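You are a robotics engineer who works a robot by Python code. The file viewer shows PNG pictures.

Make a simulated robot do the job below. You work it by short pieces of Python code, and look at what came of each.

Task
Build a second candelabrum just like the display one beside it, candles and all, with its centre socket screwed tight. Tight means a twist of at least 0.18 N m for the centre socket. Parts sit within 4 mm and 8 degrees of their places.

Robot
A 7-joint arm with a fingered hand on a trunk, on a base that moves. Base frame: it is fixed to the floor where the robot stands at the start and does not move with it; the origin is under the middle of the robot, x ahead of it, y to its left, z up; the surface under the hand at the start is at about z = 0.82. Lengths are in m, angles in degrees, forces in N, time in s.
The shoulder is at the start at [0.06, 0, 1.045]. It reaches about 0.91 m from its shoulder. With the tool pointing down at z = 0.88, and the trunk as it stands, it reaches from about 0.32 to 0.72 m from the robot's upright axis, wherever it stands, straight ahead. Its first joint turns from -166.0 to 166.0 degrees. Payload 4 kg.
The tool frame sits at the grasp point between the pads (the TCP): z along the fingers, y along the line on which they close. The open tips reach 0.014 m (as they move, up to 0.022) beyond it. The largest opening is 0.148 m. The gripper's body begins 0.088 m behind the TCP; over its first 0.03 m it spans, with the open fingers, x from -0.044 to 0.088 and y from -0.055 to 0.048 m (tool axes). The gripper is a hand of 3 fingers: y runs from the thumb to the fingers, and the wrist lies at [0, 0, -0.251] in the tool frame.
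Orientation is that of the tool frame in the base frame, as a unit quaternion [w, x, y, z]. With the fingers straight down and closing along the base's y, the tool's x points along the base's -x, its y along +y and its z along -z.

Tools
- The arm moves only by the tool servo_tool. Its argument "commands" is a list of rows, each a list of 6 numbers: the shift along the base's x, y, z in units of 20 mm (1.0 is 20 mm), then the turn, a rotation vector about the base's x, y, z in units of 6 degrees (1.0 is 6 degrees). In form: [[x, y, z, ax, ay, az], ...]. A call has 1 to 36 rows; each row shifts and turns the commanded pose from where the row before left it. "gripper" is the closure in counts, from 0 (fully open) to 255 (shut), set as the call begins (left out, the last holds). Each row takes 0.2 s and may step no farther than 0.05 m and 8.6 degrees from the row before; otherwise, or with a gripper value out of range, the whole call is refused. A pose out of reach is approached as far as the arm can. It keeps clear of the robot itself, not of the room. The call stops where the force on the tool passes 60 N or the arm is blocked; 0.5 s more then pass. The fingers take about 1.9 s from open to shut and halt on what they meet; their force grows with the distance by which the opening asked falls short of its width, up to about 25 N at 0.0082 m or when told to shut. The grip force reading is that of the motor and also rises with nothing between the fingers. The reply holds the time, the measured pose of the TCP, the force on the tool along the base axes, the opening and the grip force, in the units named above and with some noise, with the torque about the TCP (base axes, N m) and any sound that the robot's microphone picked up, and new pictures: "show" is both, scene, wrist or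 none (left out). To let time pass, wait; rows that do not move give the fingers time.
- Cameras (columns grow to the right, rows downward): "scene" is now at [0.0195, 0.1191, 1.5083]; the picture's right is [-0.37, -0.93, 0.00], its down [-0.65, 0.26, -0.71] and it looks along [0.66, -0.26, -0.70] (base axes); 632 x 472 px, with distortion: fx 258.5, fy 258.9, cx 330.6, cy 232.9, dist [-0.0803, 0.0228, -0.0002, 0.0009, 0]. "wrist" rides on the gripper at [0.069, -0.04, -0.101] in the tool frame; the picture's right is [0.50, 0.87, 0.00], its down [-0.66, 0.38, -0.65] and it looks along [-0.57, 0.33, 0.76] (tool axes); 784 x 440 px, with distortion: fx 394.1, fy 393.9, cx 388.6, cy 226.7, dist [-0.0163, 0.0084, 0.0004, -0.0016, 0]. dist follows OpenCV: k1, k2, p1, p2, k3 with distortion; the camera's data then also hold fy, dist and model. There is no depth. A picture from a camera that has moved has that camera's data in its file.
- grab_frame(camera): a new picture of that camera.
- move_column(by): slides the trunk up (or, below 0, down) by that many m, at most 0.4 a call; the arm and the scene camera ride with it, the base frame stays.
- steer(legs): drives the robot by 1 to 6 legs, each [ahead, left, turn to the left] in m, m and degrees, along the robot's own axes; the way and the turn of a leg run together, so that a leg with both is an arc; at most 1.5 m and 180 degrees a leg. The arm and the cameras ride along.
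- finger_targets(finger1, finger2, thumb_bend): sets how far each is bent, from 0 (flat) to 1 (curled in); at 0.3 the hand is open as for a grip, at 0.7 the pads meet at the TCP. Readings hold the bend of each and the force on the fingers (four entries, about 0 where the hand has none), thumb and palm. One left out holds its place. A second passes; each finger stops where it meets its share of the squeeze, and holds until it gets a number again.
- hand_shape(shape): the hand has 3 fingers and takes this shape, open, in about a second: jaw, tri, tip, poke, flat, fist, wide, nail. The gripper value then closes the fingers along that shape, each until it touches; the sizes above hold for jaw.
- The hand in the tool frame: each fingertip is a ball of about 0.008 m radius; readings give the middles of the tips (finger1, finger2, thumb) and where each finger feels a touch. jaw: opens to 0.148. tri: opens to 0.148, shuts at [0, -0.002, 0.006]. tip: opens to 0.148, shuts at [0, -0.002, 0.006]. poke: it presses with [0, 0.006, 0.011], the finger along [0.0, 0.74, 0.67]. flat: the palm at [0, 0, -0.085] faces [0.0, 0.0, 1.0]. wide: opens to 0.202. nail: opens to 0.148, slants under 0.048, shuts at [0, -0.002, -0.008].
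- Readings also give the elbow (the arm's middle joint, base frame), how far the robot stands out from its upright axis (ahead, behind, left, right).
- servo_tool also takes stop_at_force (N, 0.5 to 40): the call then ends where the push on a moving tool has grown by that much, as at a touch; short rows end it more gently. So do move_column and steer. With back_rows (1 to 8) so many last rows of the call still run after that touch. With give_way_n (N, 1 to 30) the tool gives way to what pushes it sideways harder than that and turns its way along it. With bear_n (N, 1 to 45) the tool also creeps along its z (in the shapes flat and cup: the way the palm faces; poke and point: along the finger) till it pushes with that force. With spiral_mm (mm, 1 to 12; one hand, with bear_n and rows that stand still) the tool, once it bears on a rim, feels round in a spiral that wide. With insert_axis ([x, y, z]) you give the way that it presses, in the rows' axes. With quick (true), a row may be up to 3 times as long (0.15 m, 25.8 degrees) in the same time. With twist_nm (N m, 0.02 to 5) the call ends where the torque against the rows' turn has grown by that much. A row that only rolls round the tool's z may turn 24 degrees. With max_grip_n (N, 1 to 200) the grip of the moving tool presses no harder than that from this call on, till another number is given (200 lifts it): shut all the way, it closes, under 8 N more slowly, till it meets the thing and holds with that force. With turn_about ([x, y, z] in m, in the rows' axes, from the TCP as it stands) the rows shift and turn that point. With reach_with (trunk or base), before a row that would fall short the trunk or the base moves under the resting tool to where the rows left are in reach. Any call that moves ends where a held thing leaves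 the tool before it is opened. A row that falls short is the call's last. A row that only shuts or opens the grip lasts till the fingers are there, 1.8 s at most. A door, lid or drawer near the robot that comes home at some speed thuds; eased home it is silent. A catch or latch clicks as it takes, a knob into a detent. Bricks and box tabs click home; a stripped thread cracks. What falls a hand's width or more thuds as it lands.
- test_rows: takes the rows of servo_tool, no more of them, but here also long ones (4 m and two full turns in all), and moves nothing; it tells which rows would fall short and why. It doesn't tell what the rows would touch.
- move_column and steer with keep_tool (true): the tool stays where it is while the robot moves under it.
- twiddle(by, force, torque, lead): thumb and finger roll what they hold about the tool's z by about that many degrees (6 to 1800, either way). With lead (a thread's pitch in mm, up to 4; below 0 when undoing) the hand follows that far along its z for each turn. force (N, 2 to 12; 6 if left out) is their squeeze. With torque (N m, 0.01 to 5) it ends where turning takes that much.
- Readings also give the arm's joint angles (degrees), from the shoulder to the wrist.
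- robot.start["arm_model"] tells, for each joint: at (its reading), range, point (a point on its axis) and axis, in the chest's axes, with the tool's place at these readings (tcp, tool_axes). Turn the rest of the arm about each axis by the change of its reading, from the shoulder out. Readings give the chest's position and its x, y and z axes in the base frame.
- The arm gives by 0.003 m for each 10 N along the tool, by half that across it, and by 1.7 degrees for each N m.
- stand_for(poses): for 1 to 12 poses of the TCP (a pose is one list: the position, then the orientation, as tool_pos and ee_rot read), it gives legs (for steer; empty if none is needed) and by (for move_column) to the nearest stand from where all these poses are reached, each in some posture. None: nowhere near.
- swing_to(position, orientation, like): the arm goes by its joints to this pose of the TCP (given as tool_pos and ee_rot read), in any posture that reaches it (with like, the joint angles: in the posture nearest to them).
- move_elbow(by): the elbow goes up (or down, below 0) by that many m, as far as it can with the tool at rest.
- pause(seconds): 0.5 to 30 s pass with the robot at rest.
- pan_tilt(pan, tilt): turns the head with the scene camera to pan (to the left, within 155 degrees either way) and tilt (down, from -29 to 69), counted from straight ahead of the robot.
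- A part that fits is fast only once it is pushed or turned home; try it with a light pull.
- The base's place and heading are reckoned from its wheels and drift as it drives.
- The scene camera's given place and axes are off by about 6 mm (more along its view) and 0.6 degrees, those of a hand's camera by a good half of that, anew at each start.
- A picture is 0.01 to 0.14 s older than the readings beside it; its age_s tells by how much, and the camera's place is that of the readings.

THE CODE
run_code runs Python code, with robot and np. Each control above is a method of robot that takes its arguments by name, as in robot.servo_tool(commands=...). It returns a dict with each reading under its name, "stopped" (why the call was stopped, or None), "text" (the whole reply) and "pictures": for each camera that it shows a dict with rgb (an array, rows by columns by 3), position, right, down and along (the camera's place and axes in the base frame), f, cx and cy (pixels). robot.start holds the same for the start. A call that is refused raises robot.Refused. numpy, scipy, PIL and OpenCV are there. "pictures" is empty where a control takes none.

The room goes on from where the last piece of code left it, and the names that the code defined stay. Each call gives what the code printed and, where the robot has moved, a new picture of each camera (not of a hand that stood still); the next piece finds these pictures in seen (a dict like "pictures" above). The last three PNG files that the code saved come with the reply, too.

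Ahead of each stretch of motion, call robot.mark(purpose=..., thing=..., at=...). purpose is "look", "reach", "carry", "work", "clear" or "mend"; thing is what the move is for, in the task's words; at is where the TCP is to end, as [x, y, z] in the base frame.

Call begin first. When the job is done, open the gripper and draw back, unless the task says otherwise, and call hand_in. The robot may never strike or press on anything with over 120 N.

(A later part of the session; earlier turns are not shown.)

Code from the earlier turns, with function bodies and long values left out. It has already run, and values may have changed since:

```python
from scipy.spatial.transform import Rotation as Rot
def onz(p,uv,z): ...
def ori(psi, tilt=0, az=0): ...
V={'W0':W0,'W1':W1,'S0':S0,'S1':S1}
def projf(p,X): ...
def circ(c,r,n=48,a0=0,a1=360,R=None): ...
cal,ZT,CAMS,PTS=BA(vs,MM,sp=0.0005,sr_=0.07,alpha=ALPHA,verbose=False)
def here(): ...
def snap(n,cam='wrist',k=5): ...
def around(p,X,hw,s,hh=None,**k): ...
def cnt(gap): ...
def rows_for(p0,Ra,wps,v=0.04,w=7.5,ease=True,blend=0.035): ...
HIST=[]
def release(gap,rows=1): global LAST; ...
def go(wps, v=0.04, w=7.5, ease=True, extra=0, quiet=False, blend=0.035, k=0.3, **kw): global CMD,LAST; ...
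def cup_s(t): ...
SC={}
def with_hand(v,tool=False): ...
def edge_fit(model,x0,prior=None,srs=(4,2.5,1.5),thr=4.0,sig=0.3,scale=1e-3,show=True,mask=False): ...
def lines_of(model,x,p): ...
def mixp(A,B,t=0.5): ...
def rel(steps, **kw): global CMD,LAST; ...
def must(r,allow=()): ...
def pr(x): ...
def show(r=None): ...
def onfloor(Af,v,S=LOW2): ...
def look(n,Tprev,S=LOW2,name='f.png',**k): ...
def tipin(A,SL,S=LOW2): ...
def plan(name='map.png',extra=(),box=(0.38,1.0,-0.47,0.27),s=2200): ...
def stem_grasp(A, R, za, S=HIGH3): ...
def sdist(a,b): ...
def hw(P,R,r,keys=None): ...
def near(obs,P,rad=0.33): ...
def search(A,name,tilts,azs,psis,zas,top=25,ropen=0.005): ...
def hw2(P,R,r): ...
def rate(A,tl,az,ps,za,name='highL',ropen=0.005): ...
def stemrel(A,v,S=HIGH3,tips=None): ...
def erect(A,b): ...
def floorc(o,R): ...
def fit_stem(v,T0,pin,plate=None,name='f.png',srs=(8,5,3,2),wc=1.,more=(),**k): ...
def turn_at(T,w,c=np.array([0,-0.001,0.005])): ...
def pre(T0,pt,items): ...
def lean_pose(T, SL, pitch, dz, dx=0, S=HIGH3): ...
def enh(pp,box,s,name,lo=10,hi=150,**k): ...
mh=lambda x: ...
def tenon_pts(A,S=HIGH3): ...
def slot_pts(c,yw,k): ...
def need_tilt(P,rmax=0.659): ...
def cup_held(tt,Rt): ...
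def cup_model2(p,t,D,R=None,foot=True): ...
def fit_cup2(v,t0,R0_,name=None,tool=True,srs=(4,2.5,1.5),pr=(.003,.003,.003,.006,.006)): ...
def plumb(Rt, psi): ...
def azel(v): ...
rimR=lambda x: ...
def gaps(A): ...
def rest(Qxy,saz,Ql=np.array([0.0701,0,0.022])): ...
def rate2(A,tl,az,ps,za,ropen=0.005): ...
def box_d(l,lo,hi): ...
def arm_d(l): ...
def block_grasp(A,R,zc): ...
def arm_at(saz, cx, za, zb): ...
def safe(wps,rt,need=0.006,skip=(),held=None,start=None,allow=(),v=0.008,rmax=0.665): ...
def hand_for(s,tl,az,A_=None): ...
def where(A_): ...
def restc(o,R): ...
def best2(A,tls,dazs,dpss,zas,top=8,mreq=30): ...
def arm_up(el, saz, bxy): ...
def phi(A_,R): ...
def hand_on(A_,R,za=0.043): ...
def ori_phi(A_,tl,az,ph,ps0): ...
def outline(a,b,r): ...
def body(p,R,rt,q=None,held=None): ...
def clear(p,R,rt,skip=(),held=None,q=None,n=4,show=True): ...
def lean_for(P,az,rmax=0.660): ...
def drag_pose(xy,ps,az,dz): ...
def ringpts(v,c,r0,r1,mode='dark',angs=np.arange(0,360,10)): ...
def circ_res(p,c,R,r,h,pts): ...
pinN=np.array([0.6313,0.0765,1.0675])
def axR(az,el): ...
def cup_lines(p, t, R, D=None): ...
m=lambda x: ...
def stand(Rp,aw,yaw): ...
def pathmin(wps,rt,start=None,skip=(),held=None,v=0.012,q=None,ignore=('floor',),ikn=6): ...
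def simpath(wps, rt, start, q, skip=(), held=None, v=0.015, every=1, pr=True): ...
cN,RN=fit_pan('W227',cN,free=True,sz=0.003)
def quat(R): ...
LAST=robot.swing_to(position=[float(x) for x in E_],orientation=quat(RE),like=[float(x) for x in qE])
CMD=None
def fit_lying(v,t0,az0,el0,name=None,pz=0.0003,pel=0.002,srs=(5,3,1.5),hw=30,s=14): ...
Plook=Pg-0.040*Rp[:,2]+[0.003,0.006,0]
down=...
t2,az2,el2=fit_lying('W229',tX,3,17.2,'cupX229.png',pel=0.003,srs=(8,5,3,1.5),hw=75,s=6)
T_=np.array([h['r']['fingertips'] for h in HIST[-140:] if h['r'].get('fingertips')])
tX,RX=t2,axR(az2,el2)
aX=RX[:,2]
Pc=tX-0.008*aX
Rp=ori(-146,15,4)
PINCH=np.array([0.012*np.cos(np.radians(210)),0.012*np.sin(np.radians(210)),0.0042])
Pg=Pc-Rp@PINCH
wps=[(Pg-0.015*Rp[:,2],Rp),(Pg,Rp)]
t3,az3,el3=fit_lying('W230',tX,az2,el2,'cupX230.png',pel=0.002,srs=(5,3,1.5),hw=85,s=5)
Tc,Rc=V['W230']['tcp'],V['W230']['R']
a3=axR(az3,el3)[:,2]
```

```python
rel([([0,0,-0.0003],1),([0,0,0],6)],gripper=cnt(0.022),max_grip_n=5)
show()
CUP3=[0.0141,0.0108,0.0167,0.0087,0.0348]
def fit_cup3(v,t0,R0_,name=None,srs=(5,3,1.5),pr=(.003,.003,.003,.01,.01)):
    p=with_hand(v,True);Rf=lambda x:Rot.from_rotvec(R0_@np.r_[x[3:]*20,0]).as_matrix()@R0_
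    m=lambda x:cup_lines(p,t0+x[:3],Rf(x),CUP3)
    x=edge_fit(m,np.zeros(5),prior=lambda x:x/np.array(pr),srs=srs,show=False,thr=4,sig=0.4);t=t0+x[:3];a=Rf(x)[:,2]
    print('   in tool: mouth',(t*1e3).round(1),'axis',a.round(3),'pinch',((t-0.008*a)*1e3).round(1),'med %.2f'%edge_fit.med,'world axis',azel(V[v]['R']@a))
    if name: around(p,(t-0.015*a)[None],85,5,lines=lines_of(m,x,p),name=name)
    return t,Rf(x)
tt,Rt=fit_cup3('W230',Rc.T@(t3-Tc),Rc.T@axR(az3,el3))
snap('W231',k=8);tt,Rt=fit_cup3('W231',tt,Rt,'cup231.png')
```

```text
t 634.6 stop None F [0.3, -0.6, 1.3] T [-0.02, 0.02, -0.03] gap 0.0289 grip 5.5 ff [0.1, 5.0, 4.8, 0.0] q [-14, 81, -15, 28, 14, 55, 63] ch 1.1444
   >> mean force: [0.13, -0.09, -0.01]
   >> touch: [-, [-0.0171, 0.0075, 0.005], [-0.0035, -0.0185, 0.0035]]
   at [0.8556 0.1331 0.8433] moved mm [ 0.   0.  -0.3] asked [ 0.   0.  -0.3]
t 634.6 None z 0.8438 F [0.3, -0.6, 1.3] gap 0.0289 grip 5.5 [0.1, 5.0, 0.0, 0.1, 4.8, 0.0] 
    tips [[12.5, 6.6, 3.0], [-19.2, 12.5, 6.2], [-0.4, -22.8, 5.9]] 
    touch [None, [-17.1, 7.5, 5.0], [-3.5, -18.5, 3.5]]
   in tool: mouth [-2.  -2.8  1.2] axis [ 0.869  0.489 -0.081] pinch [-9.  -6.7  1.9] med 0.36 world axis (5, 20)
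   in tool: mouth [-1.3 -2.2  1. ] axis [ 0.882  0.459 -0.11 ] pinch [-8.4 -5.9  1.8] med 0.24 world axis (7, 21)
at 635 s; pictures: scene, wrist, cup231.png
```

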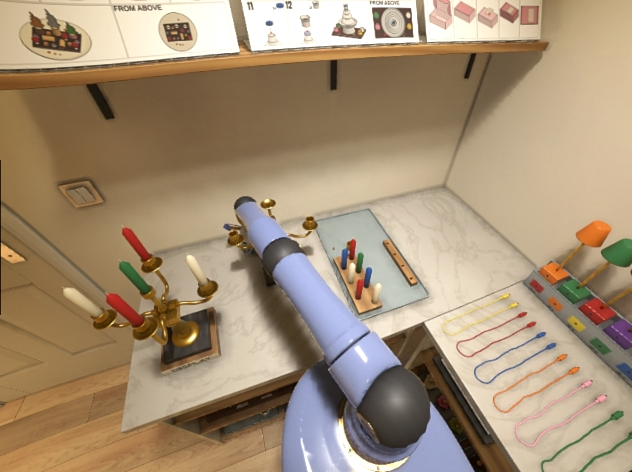

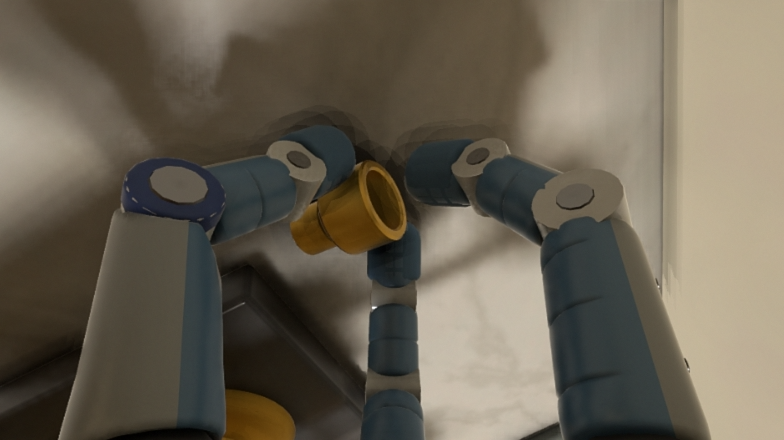

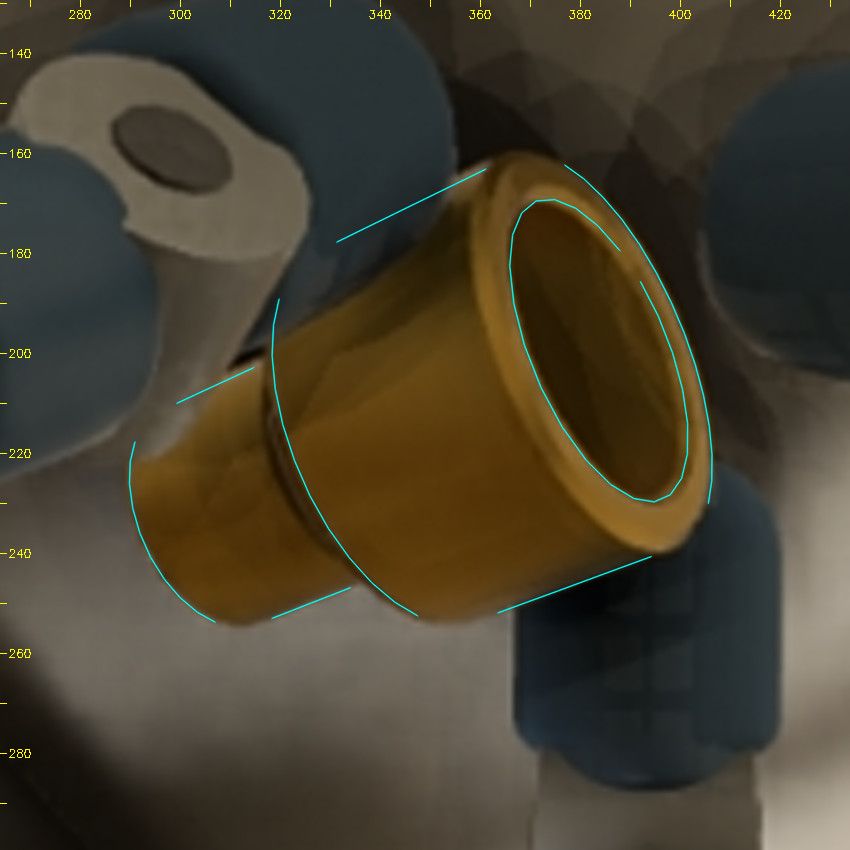

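```python
CUP3=[0.0145,0.0110,0.0168,0.0089,0.0352]
tt,Rt=fit_cup3('W231',tt,Rt)
robot.mark(purpose='carry',thing='candle cup',at=[0.629,0.074,1.094])
must(go([(CMD[0]-0.022*Rp[:,2]+[0.001,0.002,0],Rp)],v=0.006,w=3,max_grip_n=4))
show()
snap('W232',k=8);tt2,Rt2=fit_cup3('W232',tt,Rt,'cup232.png',srs=(8,5,3,1.5))
```

```text
in tool: mouth [-2.5 -1.7  2.9] axis [ 0.881  0.46  -0.106] pinch [-9.6 -5.3  3.7] med 0.24 world axis (7, 21)
t 635.9 stop None F [0.5, 0.2, 0.3] T [0.03, 0.0, 0.0] gap 0.0301 grip 3.5 ff [0.0, 4.6, 4.6, 0.1] q [-15, 76, -14, 34, 14, 54, 63] ch 1.1444
   >> touch: [-, [-0.019, 0.0058, 0.0048], [-0.0022, -0.018, 0.0048]]
   at [0.8503 0.1342 0.8657] err mm [ 0.2 -0.1  1.1] deg [-0.22 -0.09  0.25]
t 635.9 None z 0.8661 F [0.5, 0.2, 0.3] gap 0.0301 grip 3.5 [0.0, 4.6, 0.1, 0.0, 4.6, 0.1] 
    tips [[12.9, 7.0, 3.0], [-19.8, 12.0, 6.0], [0.0, -23.0, 5.0]] 
    touch [None, [-19.0, 5.8, 4.8], [-2.2, -18.0, 4.8]]
   in tool: mouth [-3.3 -1.5  2.5] axis [ 0.86   0.489 -0.145] pinch [-10.2  -5.4   3.7] med 0.22 world axis (5, 23)
at 636 s; pictures: scene, wrist, cup232.png
```

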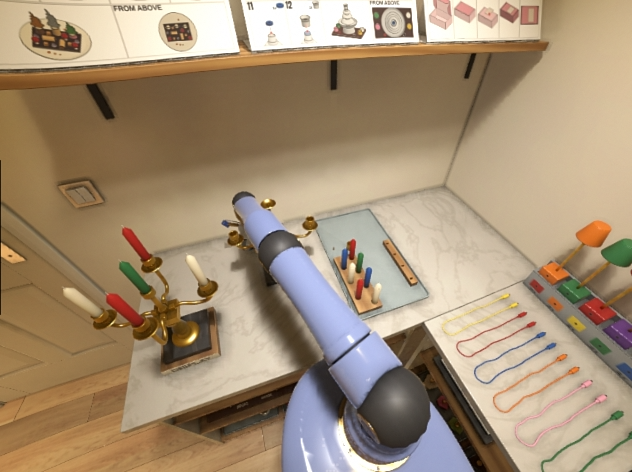

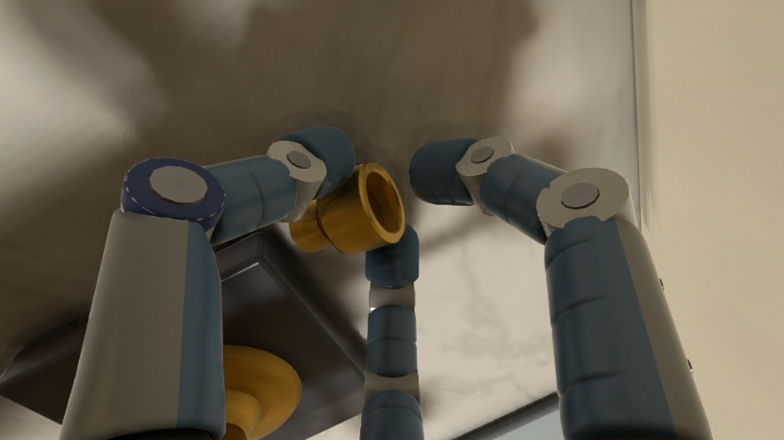

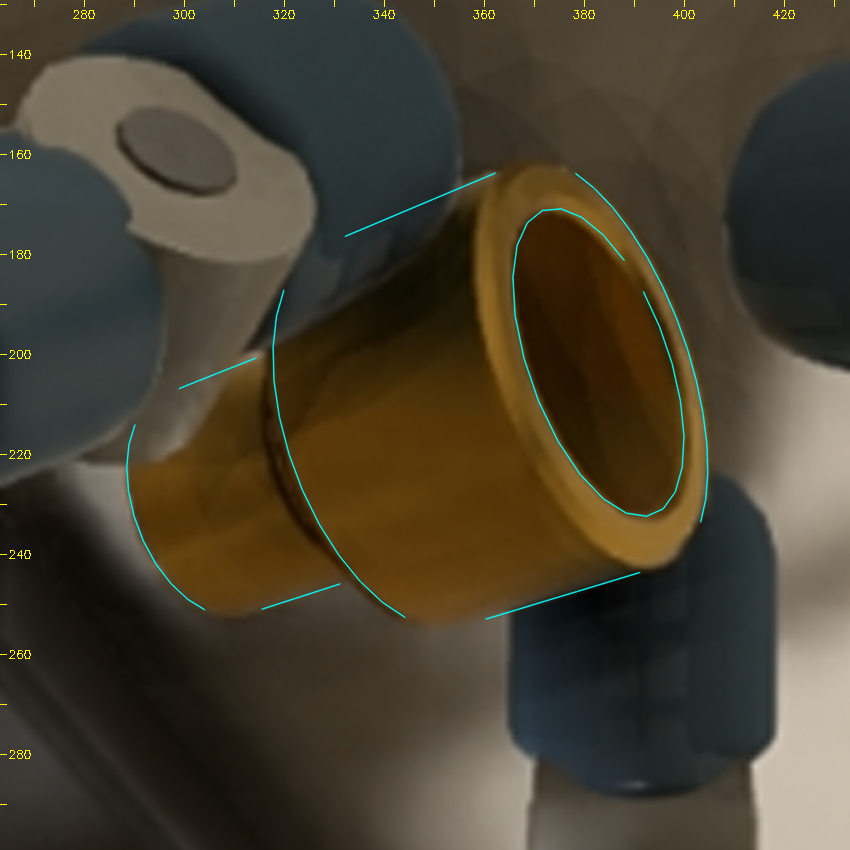

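```python
SC.pop('cupX',None)
tt,Rt=tt2,Rt2
up=[(np.array([0.849,0.148,0.915]),ori(-147,15,4)),(np.array([0.851,0.166,0.965]),ori(-147,17,5)),(np.array([0.838,0.19,1.04]),ori(-146,19,5)),(np.array([0.812,0.185,1.125]),ori(-143,26,10))]
rtP=[0.015,0.023,0.023]
simpath(up,rtP,here(),LAST['joint angles'],held=cup_held(tt,Rt),every=3)
safe(up,rtP,need=0.014,held=cup_held(tt,Rt))
must(go(up,v=0.025,w=5))
show()
snap('W233',k=6);tt2,Rt2=fit_cup3('W233',tt,Rt,'cup233.png',srs=(10,6,3,1.5))
```

```text
0 [0.85  0.138 0.88 ] r 0.652 [-16  76 -15  35  14  56  64] wrist/panF 21 palm/highL 27
3 [0.849 0.15  0.921] r 0.652 [-17  72 -16  34  14  59  66] palm/panL 20 palm/panF 25
6 [0.85  0.164 0.961] r 0.652 [-19  69 -16  34  14  61  67] palm/cupL 27 palm/panL 31
9 [0.845 0.178 1.002] r 0.650 [-20  65 -17  36  13  63  68] f2/panF 40 palm/cupL 42
12 [0.836 0.187 1.043] r 0.645 [-22  59 -17  40  13  63  68] held/panL 41 f2/panF 50
15 [0.825 0.187 1.084] r 0.631 [-24  51 -17  49  12  59  66] held/cupL 47 held/panL 56
18 [0.812 0.185 1.125] r 0.616 [-25  44 -17  57  12  55  64] held/cupL 67 thtip/cupL 84
   min clear 19.7 @4 end q [-25.  44. -17.  57.  12.  55.  64.]
   safe: n 35 reach 0.652 palm/panL 19.5@8 wrist/panF 19.5@0 palm/panF 24.9@7 palm/highL 25.9@0 palm/cupL 26.9@12 held/base 28.2@0 q6 62 q7 68..73
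t 638.8 stop None F [0.5, 0.0, 0.0] T [-0.03, 0.0, 0.02] gap 0.0301 grip 4.1 ff [0.0, 4.6, 4.4, 0.0] q [-24, 43, -16, 56, 11, 55, 63] ch 1.1444
   >> touch: [-, [-0.0182, 0.0062, 0.0058], [-0.0028, -0.0178, 0.0044]]
   at [0.8123 0.1831 1.1243] err mm [ 0.3 -1.9 -0.7] deg [-0.04  0.31 -0.08]
t 638.8 None z 1.1243 F [0.5, 0.0, 0.0] gap 0.0301 grip 4.1 [0.0, 4.6, 0.1, 0.0, 4.4, 0.0] 
    tips [[12.9, 7.0, 3.0], [-19.8, 12.0, 6.0], [0.0, -23.0, 5.0]] 
    touch [None, [-18.2, 6.2, 5.8], [-2.8, -17.8, 4.4]]
   in tool: mouth [-2.5 -2.   1.2] axis [ 0.855  0.498 -0.144] pinch [-9.3 -6.   2.4] med 0.22 world axis (6, 34)
at 639 s; pictures: scene, wrist, cup233.png
```

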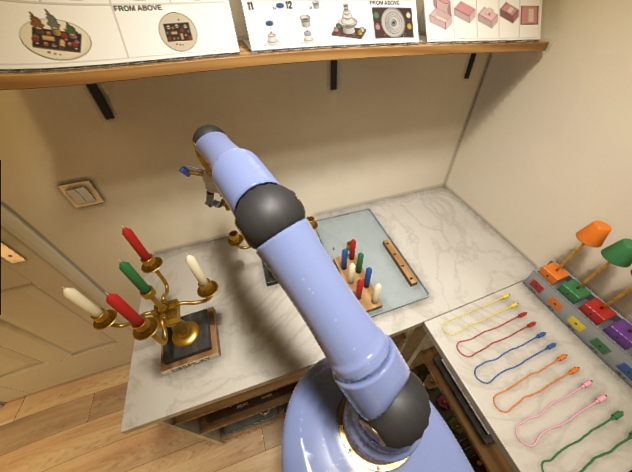

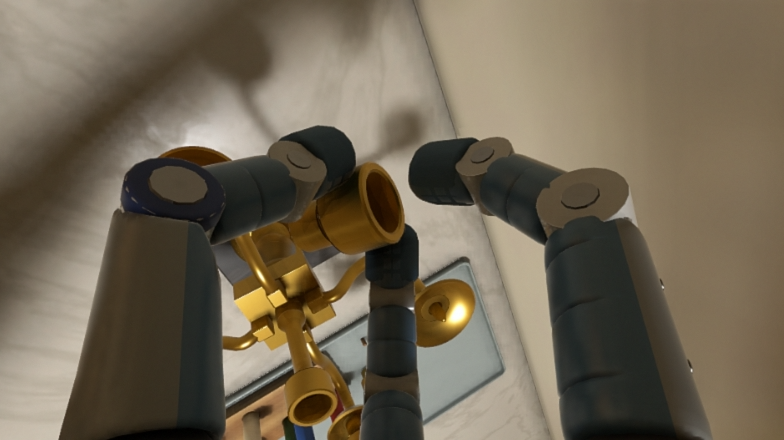

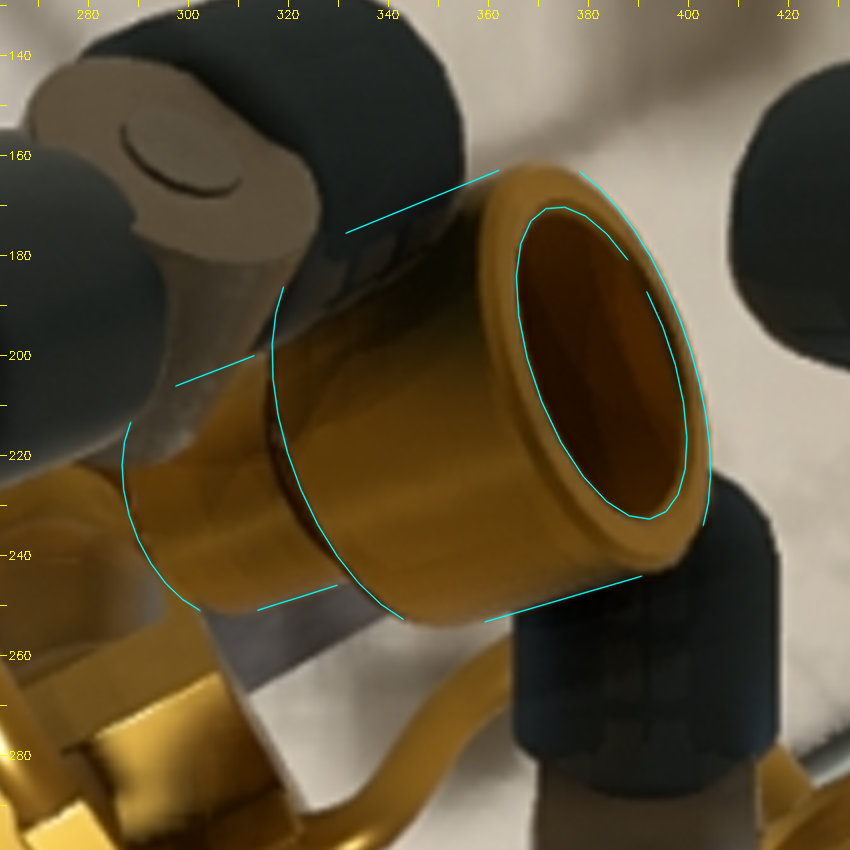

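```python
CH=np.array([-0.5,0.866,0])
def fit_cup4(v,t0,R0_,name=None,srs=(6,3,1.5),c0=0.0004):
    # held in the two-finger pinch: the axis must pass midway between the tips
    p=with_hand(v,True);Rf=lambda x:Rot.from_rotvec(R0_@np.r_[x[3:]*20,0]).as_matrix()@R0_
    m=lambda x:cup_lines(p,t0+x[:3],Rf(x),CUP3)
    x=edge_fit(m,np.zeros(5),prior=lambda x:np.r_[x/np.array([.003,.003,.003,.01,.01]),((t0+x[:3]-0.008*Rf(x)[:,2])@CH-c0)/0.00003],srs=srs,show=False,thr=4,sig=0.4);t=t0+x[:3];a=Rf(x)[:,2]
    print('   in tool: mouth',(t*1e3).round(1),'axis',a.round(3),'pinch',((t-0.008*a)*1e3).round(1),'med %.2f'%edge_fit.med,'world axis',azel(V[v]['R']@a),'foot',(V[v]['tcp']+V[v]['R']@(t-CUP3[4]*a)).round(4))
    if name: around(p,(t-0.015*a)[None],85,5,lines=lines_of(m,x,p),name=name)
    return t,Rf(x)
for k in ('W231','W232','W233'): tt2,Rt2=fit_cup4(k,tt,Rt)
tt,Rt=tt2,Rt2;foot_t=tt-CUP3[4]*Rt[:,2]
def level(Rt,az):
    # hand pointing to azimuth az with the held axis up
    a=Rt[:,2];h=np.array([0,0,1.])-a*a[2];h/=np.linalg.norm(h);A=np.c_[h,np.cross(a,h),a]
    H=np.array([np.cos(np.radians(az)),np.sin(np.radians(az)),0]);B=np.c_[H,np.cross([0,0,1],H),[0,0,1]];return B@A.T
for az in (45,55):
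    RL=level(Rt,az);PH=pinN+[0,0,0.014]-RL@foot_t;print(az,PH,azel(RL[:,2]))
    p0,Ra=CMD
    wps=[(np.array([0.74,0.145,1.165]),mixp((p0,Ra),(PH,RL),0.45)[1]),(PH+[0.005,0.005,0.035],mixp((p0,Ra),(PH,RL),0.95)[1]),(PH,RL)]
    qe=simpath(wps+[(PH-[0,0,0.027],RL)],rtP,(p0,Ra),LAST['joint angles'],held=cup_held(tt,Rt),every=2,v=0.02)
    print(robot.test_rows(commands=rows_for(p0,Ra,wps,0.03,6))['text'])
```

```text
in tool: mouth [-2.8 -1.5  3.2] axis [ 0.882  0.46  -0.106] pinch [-9.8 -5.2  4. ] med 0.29 world axis (7, 21) foot [0.8208 0.1289 0.8267]
   in tool: mouth [-3.3 -1.5  2.5] axis [ 0.86   0.489 -0.145] pinch [-10.2  -5.4   3.6] med 0.21 world axis (5, 23) foot [0.8153 0.1309 0.8484]
   in tool: mouth [-3.4 -1.5  2.4] axis [ 0.857  0.492 -0.15 ] pinch [-10.3  -5.5   3.6] med 0.22 world axis (6, 34) foot [0.7812 0.1792 1.1007]
45 [0.6298 0.0755 1.1207] (45, -9)
0 [0.803 0.179 1.13 ] r 0.593 [-24  38 -15  66  12  48  60] held/cupL 67 thtip/cupL 82
2 [0.784 0.169 1.141] r 0.550 [-21  30 -11  81  15  35  51] held/cupL 71 f2/socket 79
4 [0.765 0.159 1.151] r 0.509 [-13  23  -3  93  23  25  37] f2/socket 73 held/cupL 79
6 [0.745 0.147 1.159] r 0.469 [  4  18  14 103  40  16  14] f2/socket 69 held/socket 77
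8 [0.723 0.134 1.163] r 0.429 [ 31  17  41 112  73  12 -29] f2/socket 66 held/socket 70
10 [0.698 0.119 1.161] r 0.391 [ 36  14  39 120 104  24 -65] f2/socket 62 held/socket 65
12 [0.673 0.104 1.159] r 0.360 [ 40  14  37 127 111  37 -79] held/panN 62 held/highN 64
14 [0.649 0.089 1.156] r 0.336 [ 44  16  34 132 111  50 -89] held/highN 48 held/panN 56
16 [0.631 0.077 1.132] r 0.323 [  46   23   32  134  109   59 -100] held/highN 22 held/panN 38
18 [0.63  0.075 1.094] r 0.323 [  45   31   30  134  110   60 -109] held/highN -10 held/panN 4
   min clear -10.2 @18 end q [  45.   31.   30.  134.  110.   60. -109.]
every row is in reach
fingertips at the last pose, as now bent (base frame): [[0.633, 0.08, 1.135], [0.647, 0.064, 1.109], [0.618, 0.092, 1.109]]
55 [0.63   0.0752 1.1207] (55, -9)
0 [0.803 0.18  1.13 ] r 0.595 [-24  39 -15  65  12  48  59] held/cupL 67 thtip/cupL 82
2 [0.785 0.17  1.14 ] r 0.554 [-20  30 -10  79  17  37  49] held/cupL 71 f2/socket 79
4 [0.768 0.16  1.15 ] r 0.517 [-11  24  -1  90  25  28  34] f2/socket 73 held/cupL 78
6 [0.749 0.15  1.158] r 0.482 [ 3 20 13 99 41 22 11] f2/socket 70 held/socket 78
8 [0.729 0.138 1.162] r 0.449 [ 20  18  27 108  65  21 -21] f2/socket 66 held/socket 72
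10 [0.706 0.124 1.162] r 0.418 [ 29  16  31 115  87  29 -49] f2/socket 62 held/socket 66
12 [0.683 0.11  1.16 ] r 0.392 [ 34  16  30 120  96  40 -66] f2/socket 60 held/socket 64
14 [0.66  0.096 1.158] r 0.374 [ 39  18  29 124  97  51 -76] held/highN 55 held/panN 58
16 [0.638 0.081 1.15 ] r 0.364 [ 43  22  28 126  95  61 -86] held/highN 40 held/panN 52
18 [0.63  0.075 1.114] r 0.363 [ 44  30  27 126  94  64 -95] held/highN 3 held/panN 20
   min clear -10.2 @19 end q [ 43.  34.  26. 126.  95.  64. -99.]
every row is in reach
fingertips at the last pose, as now bent (base frame): [[0.632, 0.08, 1.135], [0.649, 0.067, 1.109], [0.615, 0.089, 1.109]]
at 639 s; pictures: scene, wrist
```

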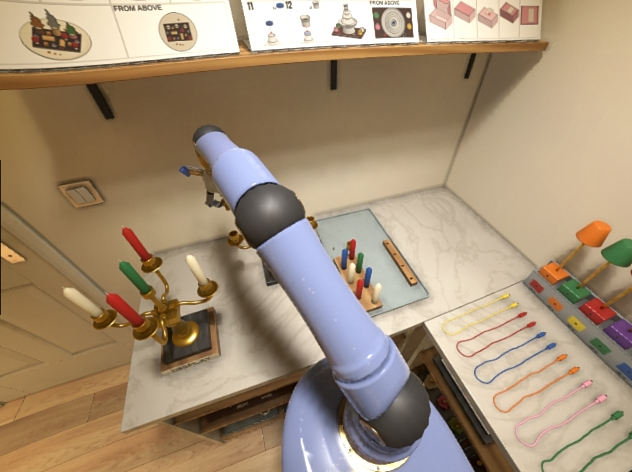

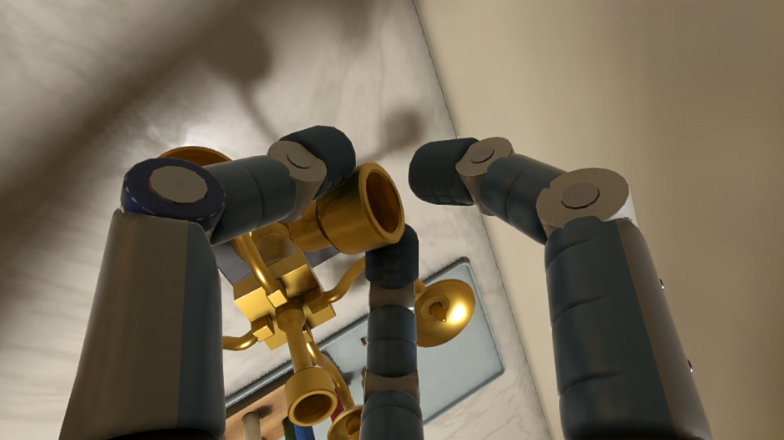

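```python
RL=level(Rt,56);PH=pinN+[0,0,0.014]-RL@foot_t
p0,Ra=CMD
wps=[(np.array([0.74,0.145,1.165]),mixp((p0,Ra),(PH,RL),0.45)[1]),(PH+[0.005,0.005,0.033],mixp((p0,Ra),(PH,RL),0.96)[1]),(PH,RL)]
must(go(wps,v=0.022,w=4.5))
show()
snap('W234',k=6);tt2,Rt2=fit_cup4('W234',tt,Rt)
p=with_hand('W234');Tc,Rc=V['W234']['tcp'],V['W234']['R'];ft=Tc+Rc@(tt2-CUP3[4]*Rt2[:,2])
around(p,pinN[None]+[0,0,0.005],110,4,lines=[projf(p,circ(pinN-[0,0,0.006],0.0037)),projf(p,circ(cN+[0,0,0.0062],0.0267)),projf(p,circ(ft,0.0089,R=Rc@Rt2)),projf(p,np.array([pinN,pinN-[0,0,0.015]]))],name='pin234.png')
```

```text
t 642.7 stop None F [-0.1, -0.1, 0.3] T [-0.02, -0.01, 0.01] gap 0.0291 grip 3.5 ff [0.1, 4.1, 4.1, 0.1] q [45, 30, 29, 125, 92, 63, -93] ch 1.144
   >> touch: [-, [-0.0174, 0.0065, 0.0049], [-0.003, -0.0186, 0.005]]
   at [0.6298 0.0761 1.1216] err mm [-0.2  0.9  0.8] deg [-0.05 -0.08  0.1 ]
t 642.7 None z 1.1209 F [-0.1, -0.1, 0.3] gap 0.0291 grip 3.5 [0.1, 4.1, 0.0, 0.0, 4.1, 0.1] 
    tips [[12.6, 7.5, 3.2], [-19.7, 10.8, 6.5], [0.0, -24.6, 6.4]] 
    touch [None, [-17.4, 6.5, 4.9], [-3.0, -18.6, 5.0]]
   in tool: mouth [-4.  -2.1  3.4] axis [ 0.871  0.467 -0.151] pinch [-11.   -5.9   4.6] med 0.35 world axis (147, 88) foot [0.6323 0.0777 1.0814]
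at 643 s; pictures: scene, wrist, pin234.png
```

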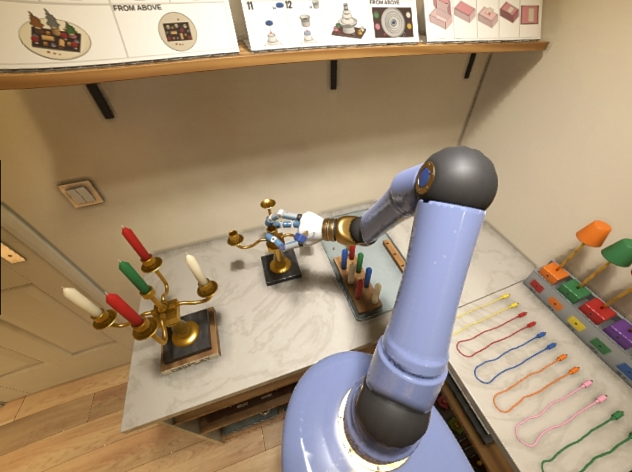

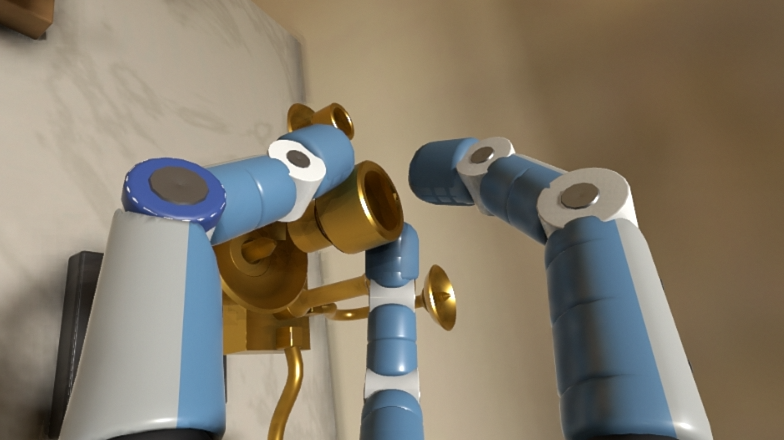

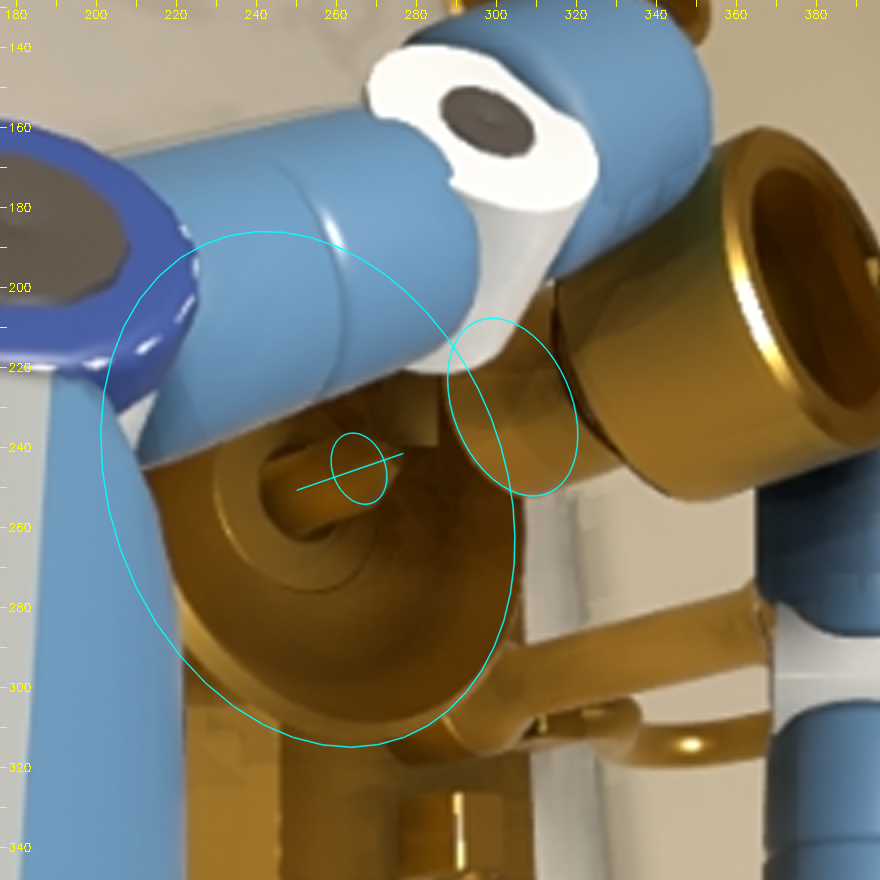

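```python
def fit_pin(v,c0,name=None,pr=(0.001,0.001,0.0006)):
    p=with_hand(v);e=p['position']-c0;a=np.degrees(np.arctan2(e[1],e[0]))
    def m(x):
        c=c0+x;out=[(p,circ(c+[0,0,0.0062],0.0267,24,a+95,a+265)),(p,circ(c+[0,0,0.0047],0.0267,14,a-80,a+80))]
        for sg in (-1,1):
            u=np.array([np.cos(np.radians(a+sg*88)),np.sin(np.radians(a+sg*88)),0]);out.append((p,c+np.linspace(0.003,0.009,5)[:,None]*[0,0,1]+0.0037*u))
        return out
    x=edge_fit(m,np.zeros(3),prior=lambda x:x/np.array(pr),srs=(4,2.5,1.5),thr=2.5,sig=0.6,show=False)
    print('   pan',c0+x,'shift',(x*1e3).round(1),'med %.2f'%edge_fit.med)
    if name:
        u,v_=projf(p,c0[None]+[0,0,0.012])[0];enh(p,(u-70,v_-60,u+80,v_+70),6,name,lo=0,hi=140,lines=lines_of(m,x,p)+[projf(p,circ(c0+x,0.0104))])
    return c0+x
cN2=fit_pin('W234',np.array([0.6315,0.0763,1.0527]),'pin234.png')
tt2,Rt2=fit_cup4('W234',tt,Rt,'cup234.png',srs=(4,2.5,1.5,1.5))
print(azel(pinN-CAMS['W234']['position']))
```

```text
pan [0.6324 0.0765 1.0527] shift [0.9 0.2 0. ] med 0.43
   in tool: mouth [-3.9 -2.   3.5] axis [ 0.87   0.473 -0.141] pinch [-10.9  -5.8   4.6] med 0.28 world axis (125, 88) foot [0.6321 0.0775 1.0815]
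(21, -42)
at 643 s; pictures: pin234.png, cup234.png
```

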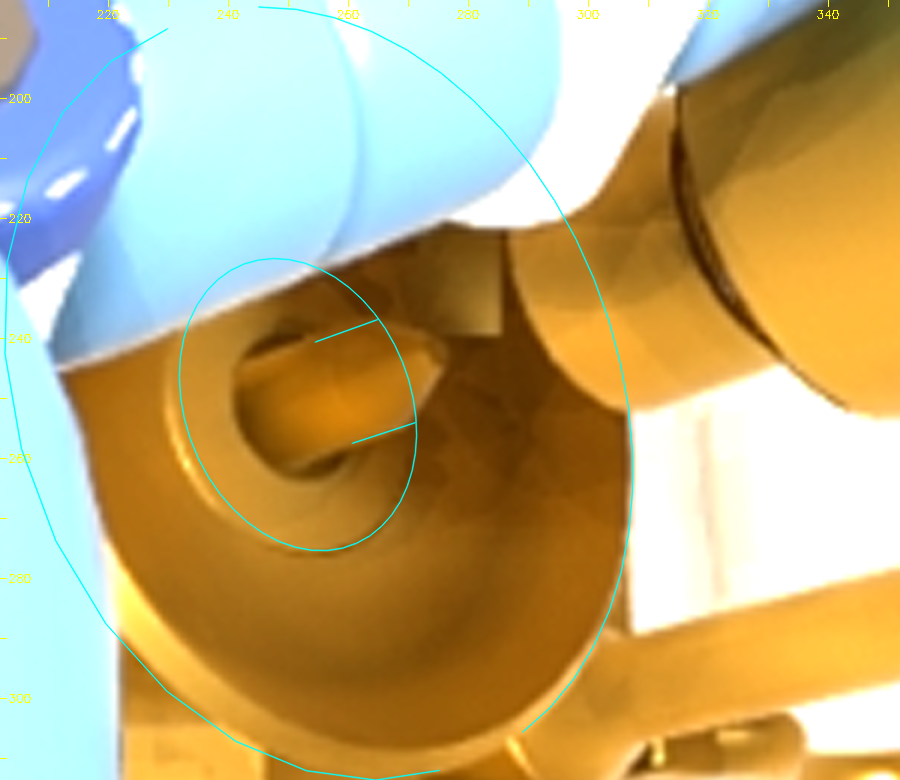

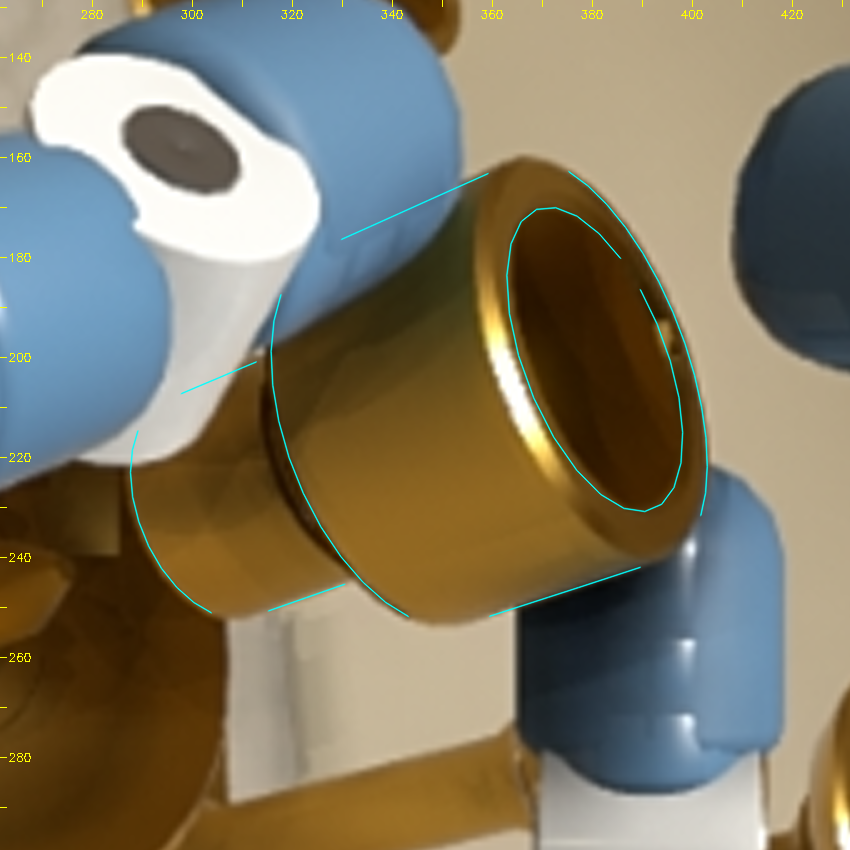

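```python
p=CAMS['W234'];print('tip',onz(p,(276,243.5),1.0675))
pinN=np.array([0.6317,0.0762,1.0675]);tt,Rt=tt2,Rt2;foot_t=tt-CUP3[4]*Rt[:,2]
RL=level(Rt,56);P1=pinN+[0,0,0.002]-RL@foot_t
must(go([(P1,RL)],v=0.005,w=2,stop_at_force=2.5))
show()
snap('W235',k=6);tt2,Rt2=fit_cup4('W235',tt,Rt,srs=(4,2.5,1.5))
cN2=fit_pin('W235',np.array([0.6317,0.0762,1.0527]),'pin235.png')
```

```text
tip [0.6308 0.0756 1.0675]
t 643.8 stop None F [-0.3, -0.3, -0.4] T [-0.05, 0.01, -0.01] gap 0.0291 grip 3.9 ff [0.0, 4.1, 4.0, 0.0] q [45, 32, 28, 125, 92, 64, -94] ch 1.1449
   >> touch: [-, [-0.0173, 0.0062, 0.0057], [-0.003, -0.0197, 0.0049]]
   at [0.6284 0.0739 1.1095] err mm [-1.6  0.  -0.1] deg [0.18 0.02 0.18]
t 643.8 None z 1.1096 F [-0.3, -0.3, -0.4] gap 0.0291 grip 3.9 [0.0, 4.1, 0.1, 0.0, 4.0, 0.0] 
    tips [[12.6, 7.5, 3.2], [-19.7, 10.8, 6.5], [0.0, -24.6, 6.4]] 
    touch [None, [-17.3, 6.2, 5.7], [-3.0, -19.7, 4.9]]
   in tool: mouth [-3.9 -2.1  3.5] axis [ 0.872  0.471 -0.136] pinch [-10.9  -5.8   4.6] med 0.23 world axis (76, 90) foot [0.63   0.0762 1.0695]
   pan [0.632  0.0763 1.0523] shift [ 0.3  0.1 -0.4] med 0.33
at 644 s; pictures: scene, wrist, pin235.png
```

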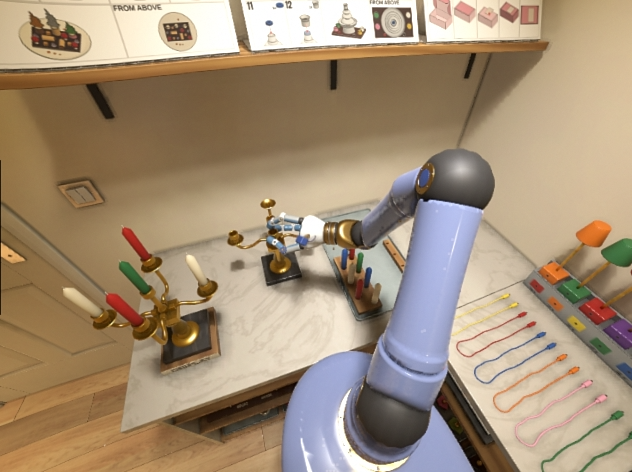

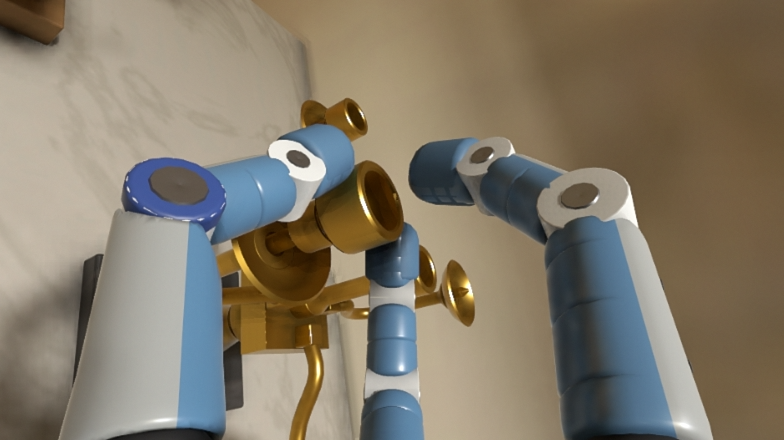

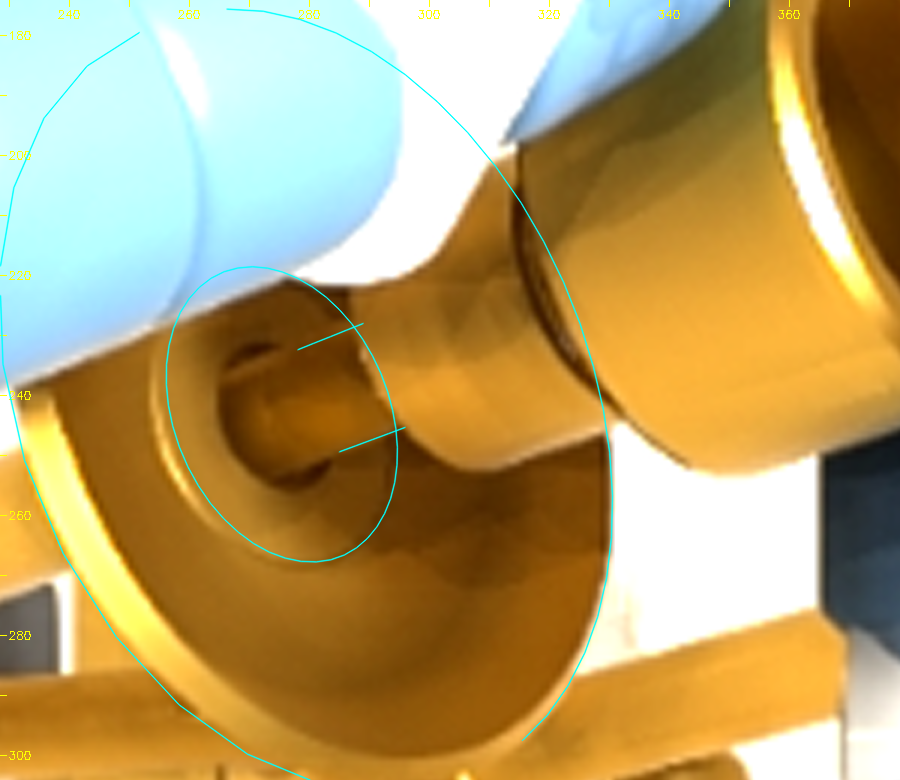

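```python
pinN=np.array([0.6315,0.0761,1.0675]);tt,Rt=tt2,Rt2;foot_t=tt-CUP3[4]*Rt[:,2]
P1=pinN+[0.0002,0,0.0005]-RL@foot_t;P2=np.array([0.6315,0.0761,1.0530])-RL@foot_t
clear(P2,RL,rtP,q=np.array(LAST['joint angles'],float))
r=go([(P1,RL),(P2,RL)],v=0.003,w=2,ease=False,blend=0.001,stop_at_force=2.3)
show()
snap('W236',k=6);tt2,Rt2=fit_cup4('W236',tt,Rt,'cup236.png',srs=(6,4,2.5,1.5))
```

```text
reach 0.368 q [ 46  32  29 125  92  64 -94] f2/panN 7.5 f2tip/highN 10.2 th/panN 10.4 f2/highN 11.4
t 645.3 stop None F [1.1, 1.0, -0.9] T [0.01, 0.0, 0.0] gap 0.0291 grip 3.9 ff [0.1, 4.2, 3.9, 0.0] q [45, 35, 28, 125, 92, 63, -96] ch 1.1449
   >> touch: [-, [-0.0173, 0.006, 0.005], [-0.0031, -0.019, 0.0055]]
   at [0.63   0.0741 1.0932] err mm [0.1 0.1 0.2] deg [ 0.11 -0.01  0.14]
t 645.3 None z 1.0932 F [1.1, 1.0, -0.9] gap 0.0291 grip 3.9 [0.1, 4.2, 0.1, 0.1, 3.9, 0.0] 
    tips [[12.6, 7.5, 3.2], [-19.7, 10.8, 6.5], [0.0, -24.6, 6.4]] 
    touch [None, [-17.3, 6.0, 5.0], [-3.1, -19.0, 5.5]]
   in tool: mouth [-3.9 -2.1  3.3] axis [ 0.871  0.464 -0.162] pinch [-10.9  -5.8   4.6] med 0.16 world axis (-143, 89) foot [0.6322 0.0768 1.0532]
at 645 s; pictures: scene, wrist, cup236.png
```

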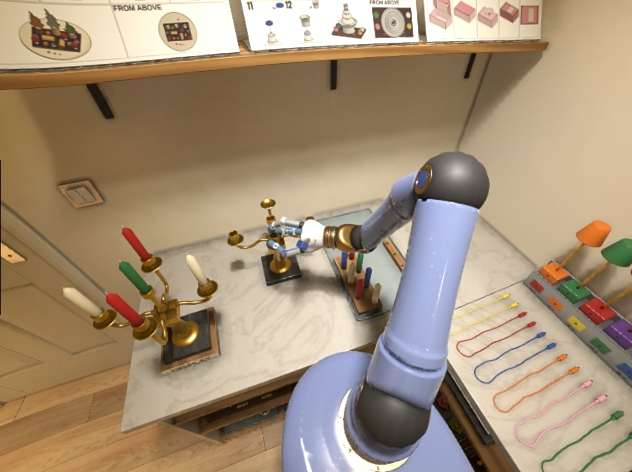

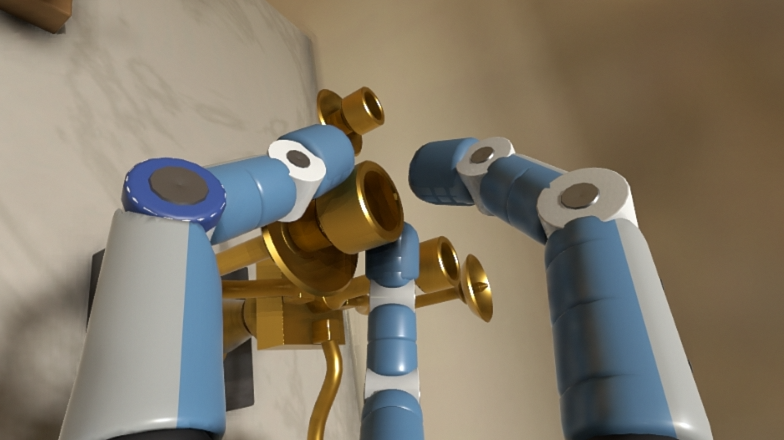

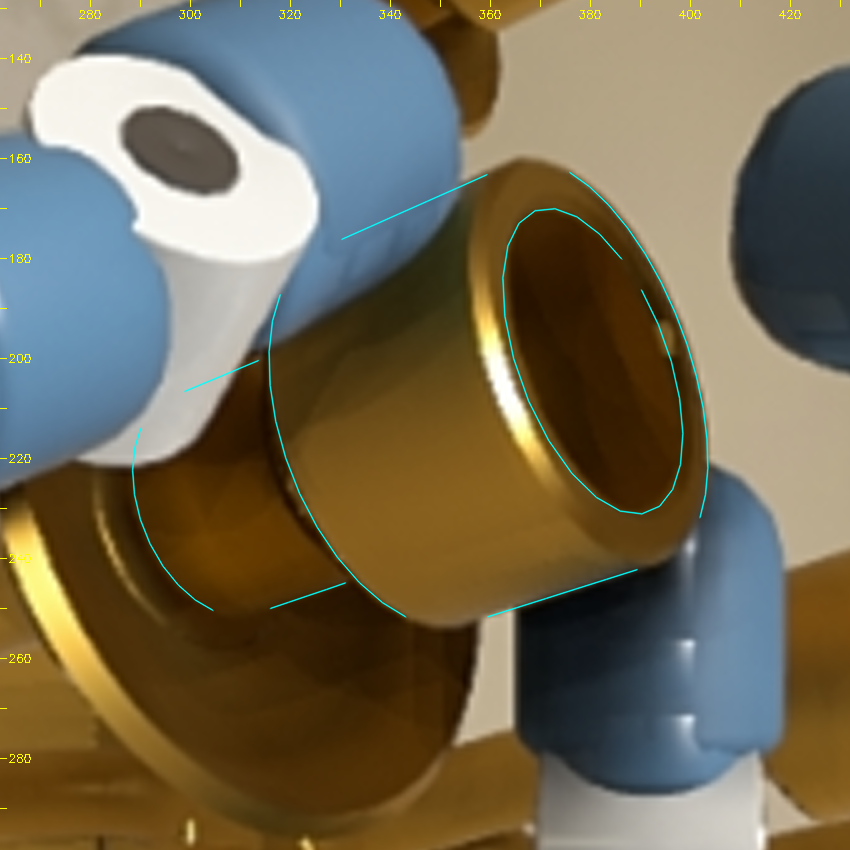

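```python
cupN=np.array([0.6317,0.0763,1.0877]);SC['cupN']=cup_s(cupN)
qn=np.array(LAST['joint angles'],float)
for r_ in (0.028,0.031): clear(*here(),r_,q=qn,n=6)
robot.mark(purpose='clear',thing='candle cup',at=[0.60,0.03,1.115])
release(0.044,2);show()
snap('W237',k=6);tt2,Rt2=fit_cup3('W237',tt,Rt,'cup237.png',srs=(6,4,2.5,1.5))
p0,Ra=here();back=p0-0.055*Ra[:,2]+[0,0,0.008]
safe([(back,RL)],0.0295,need=0.001)
```

```text
reach 0.369 q [ 45  35  28 125  92  64 -97] f2tip/cupN 1.3 thtip/cupN 2.3 th/cupN 4.0 f2/cupN 4.5 f2/panN 6.5 th/panN 9.0
   reach 0.369 q [ 45  35  28 125  92  64 -97] f2tip/cupN 4.0 thtip/cupN 5.0 f2/panN 5.9 th/cupN 6.5 f2/cupN 7.0 f2tip/panN 7.9
released: gap 0.0441 F [-0.1, 0.7, -0.2]
t 646.7 None z 1.0934 F [-0.1, 0.7, -0.2] gap 0.0441 grip 0.2 [0.0, 0.0, 0.0, 0.0, 0.1, 0.0] 
    tips [[25.3, 15.7, 5.1], [-26.3, 14.9, 5.8], [0.7, -29.9, 6.0]] 
    touch []
   in tool: mouth [-4.2 -3.3  2.3] axis [ 0.87   0.477 -0.123] pinch [-11.1  -7.2   3.3] med 0.26 world axis (42, 89)
   safe: n 8 reach 0.367 f2tip/cupN 3.1@0 thtip/cupN 4.3@0 th/cupN 7.5@0 f2/cupN 7.5@0 f2/panN 8.6@0 f2tip/panN 10.4@0 q6 80 q7 -95..-93
at 647 s; pictures: scene, wrist, cup237.png
```

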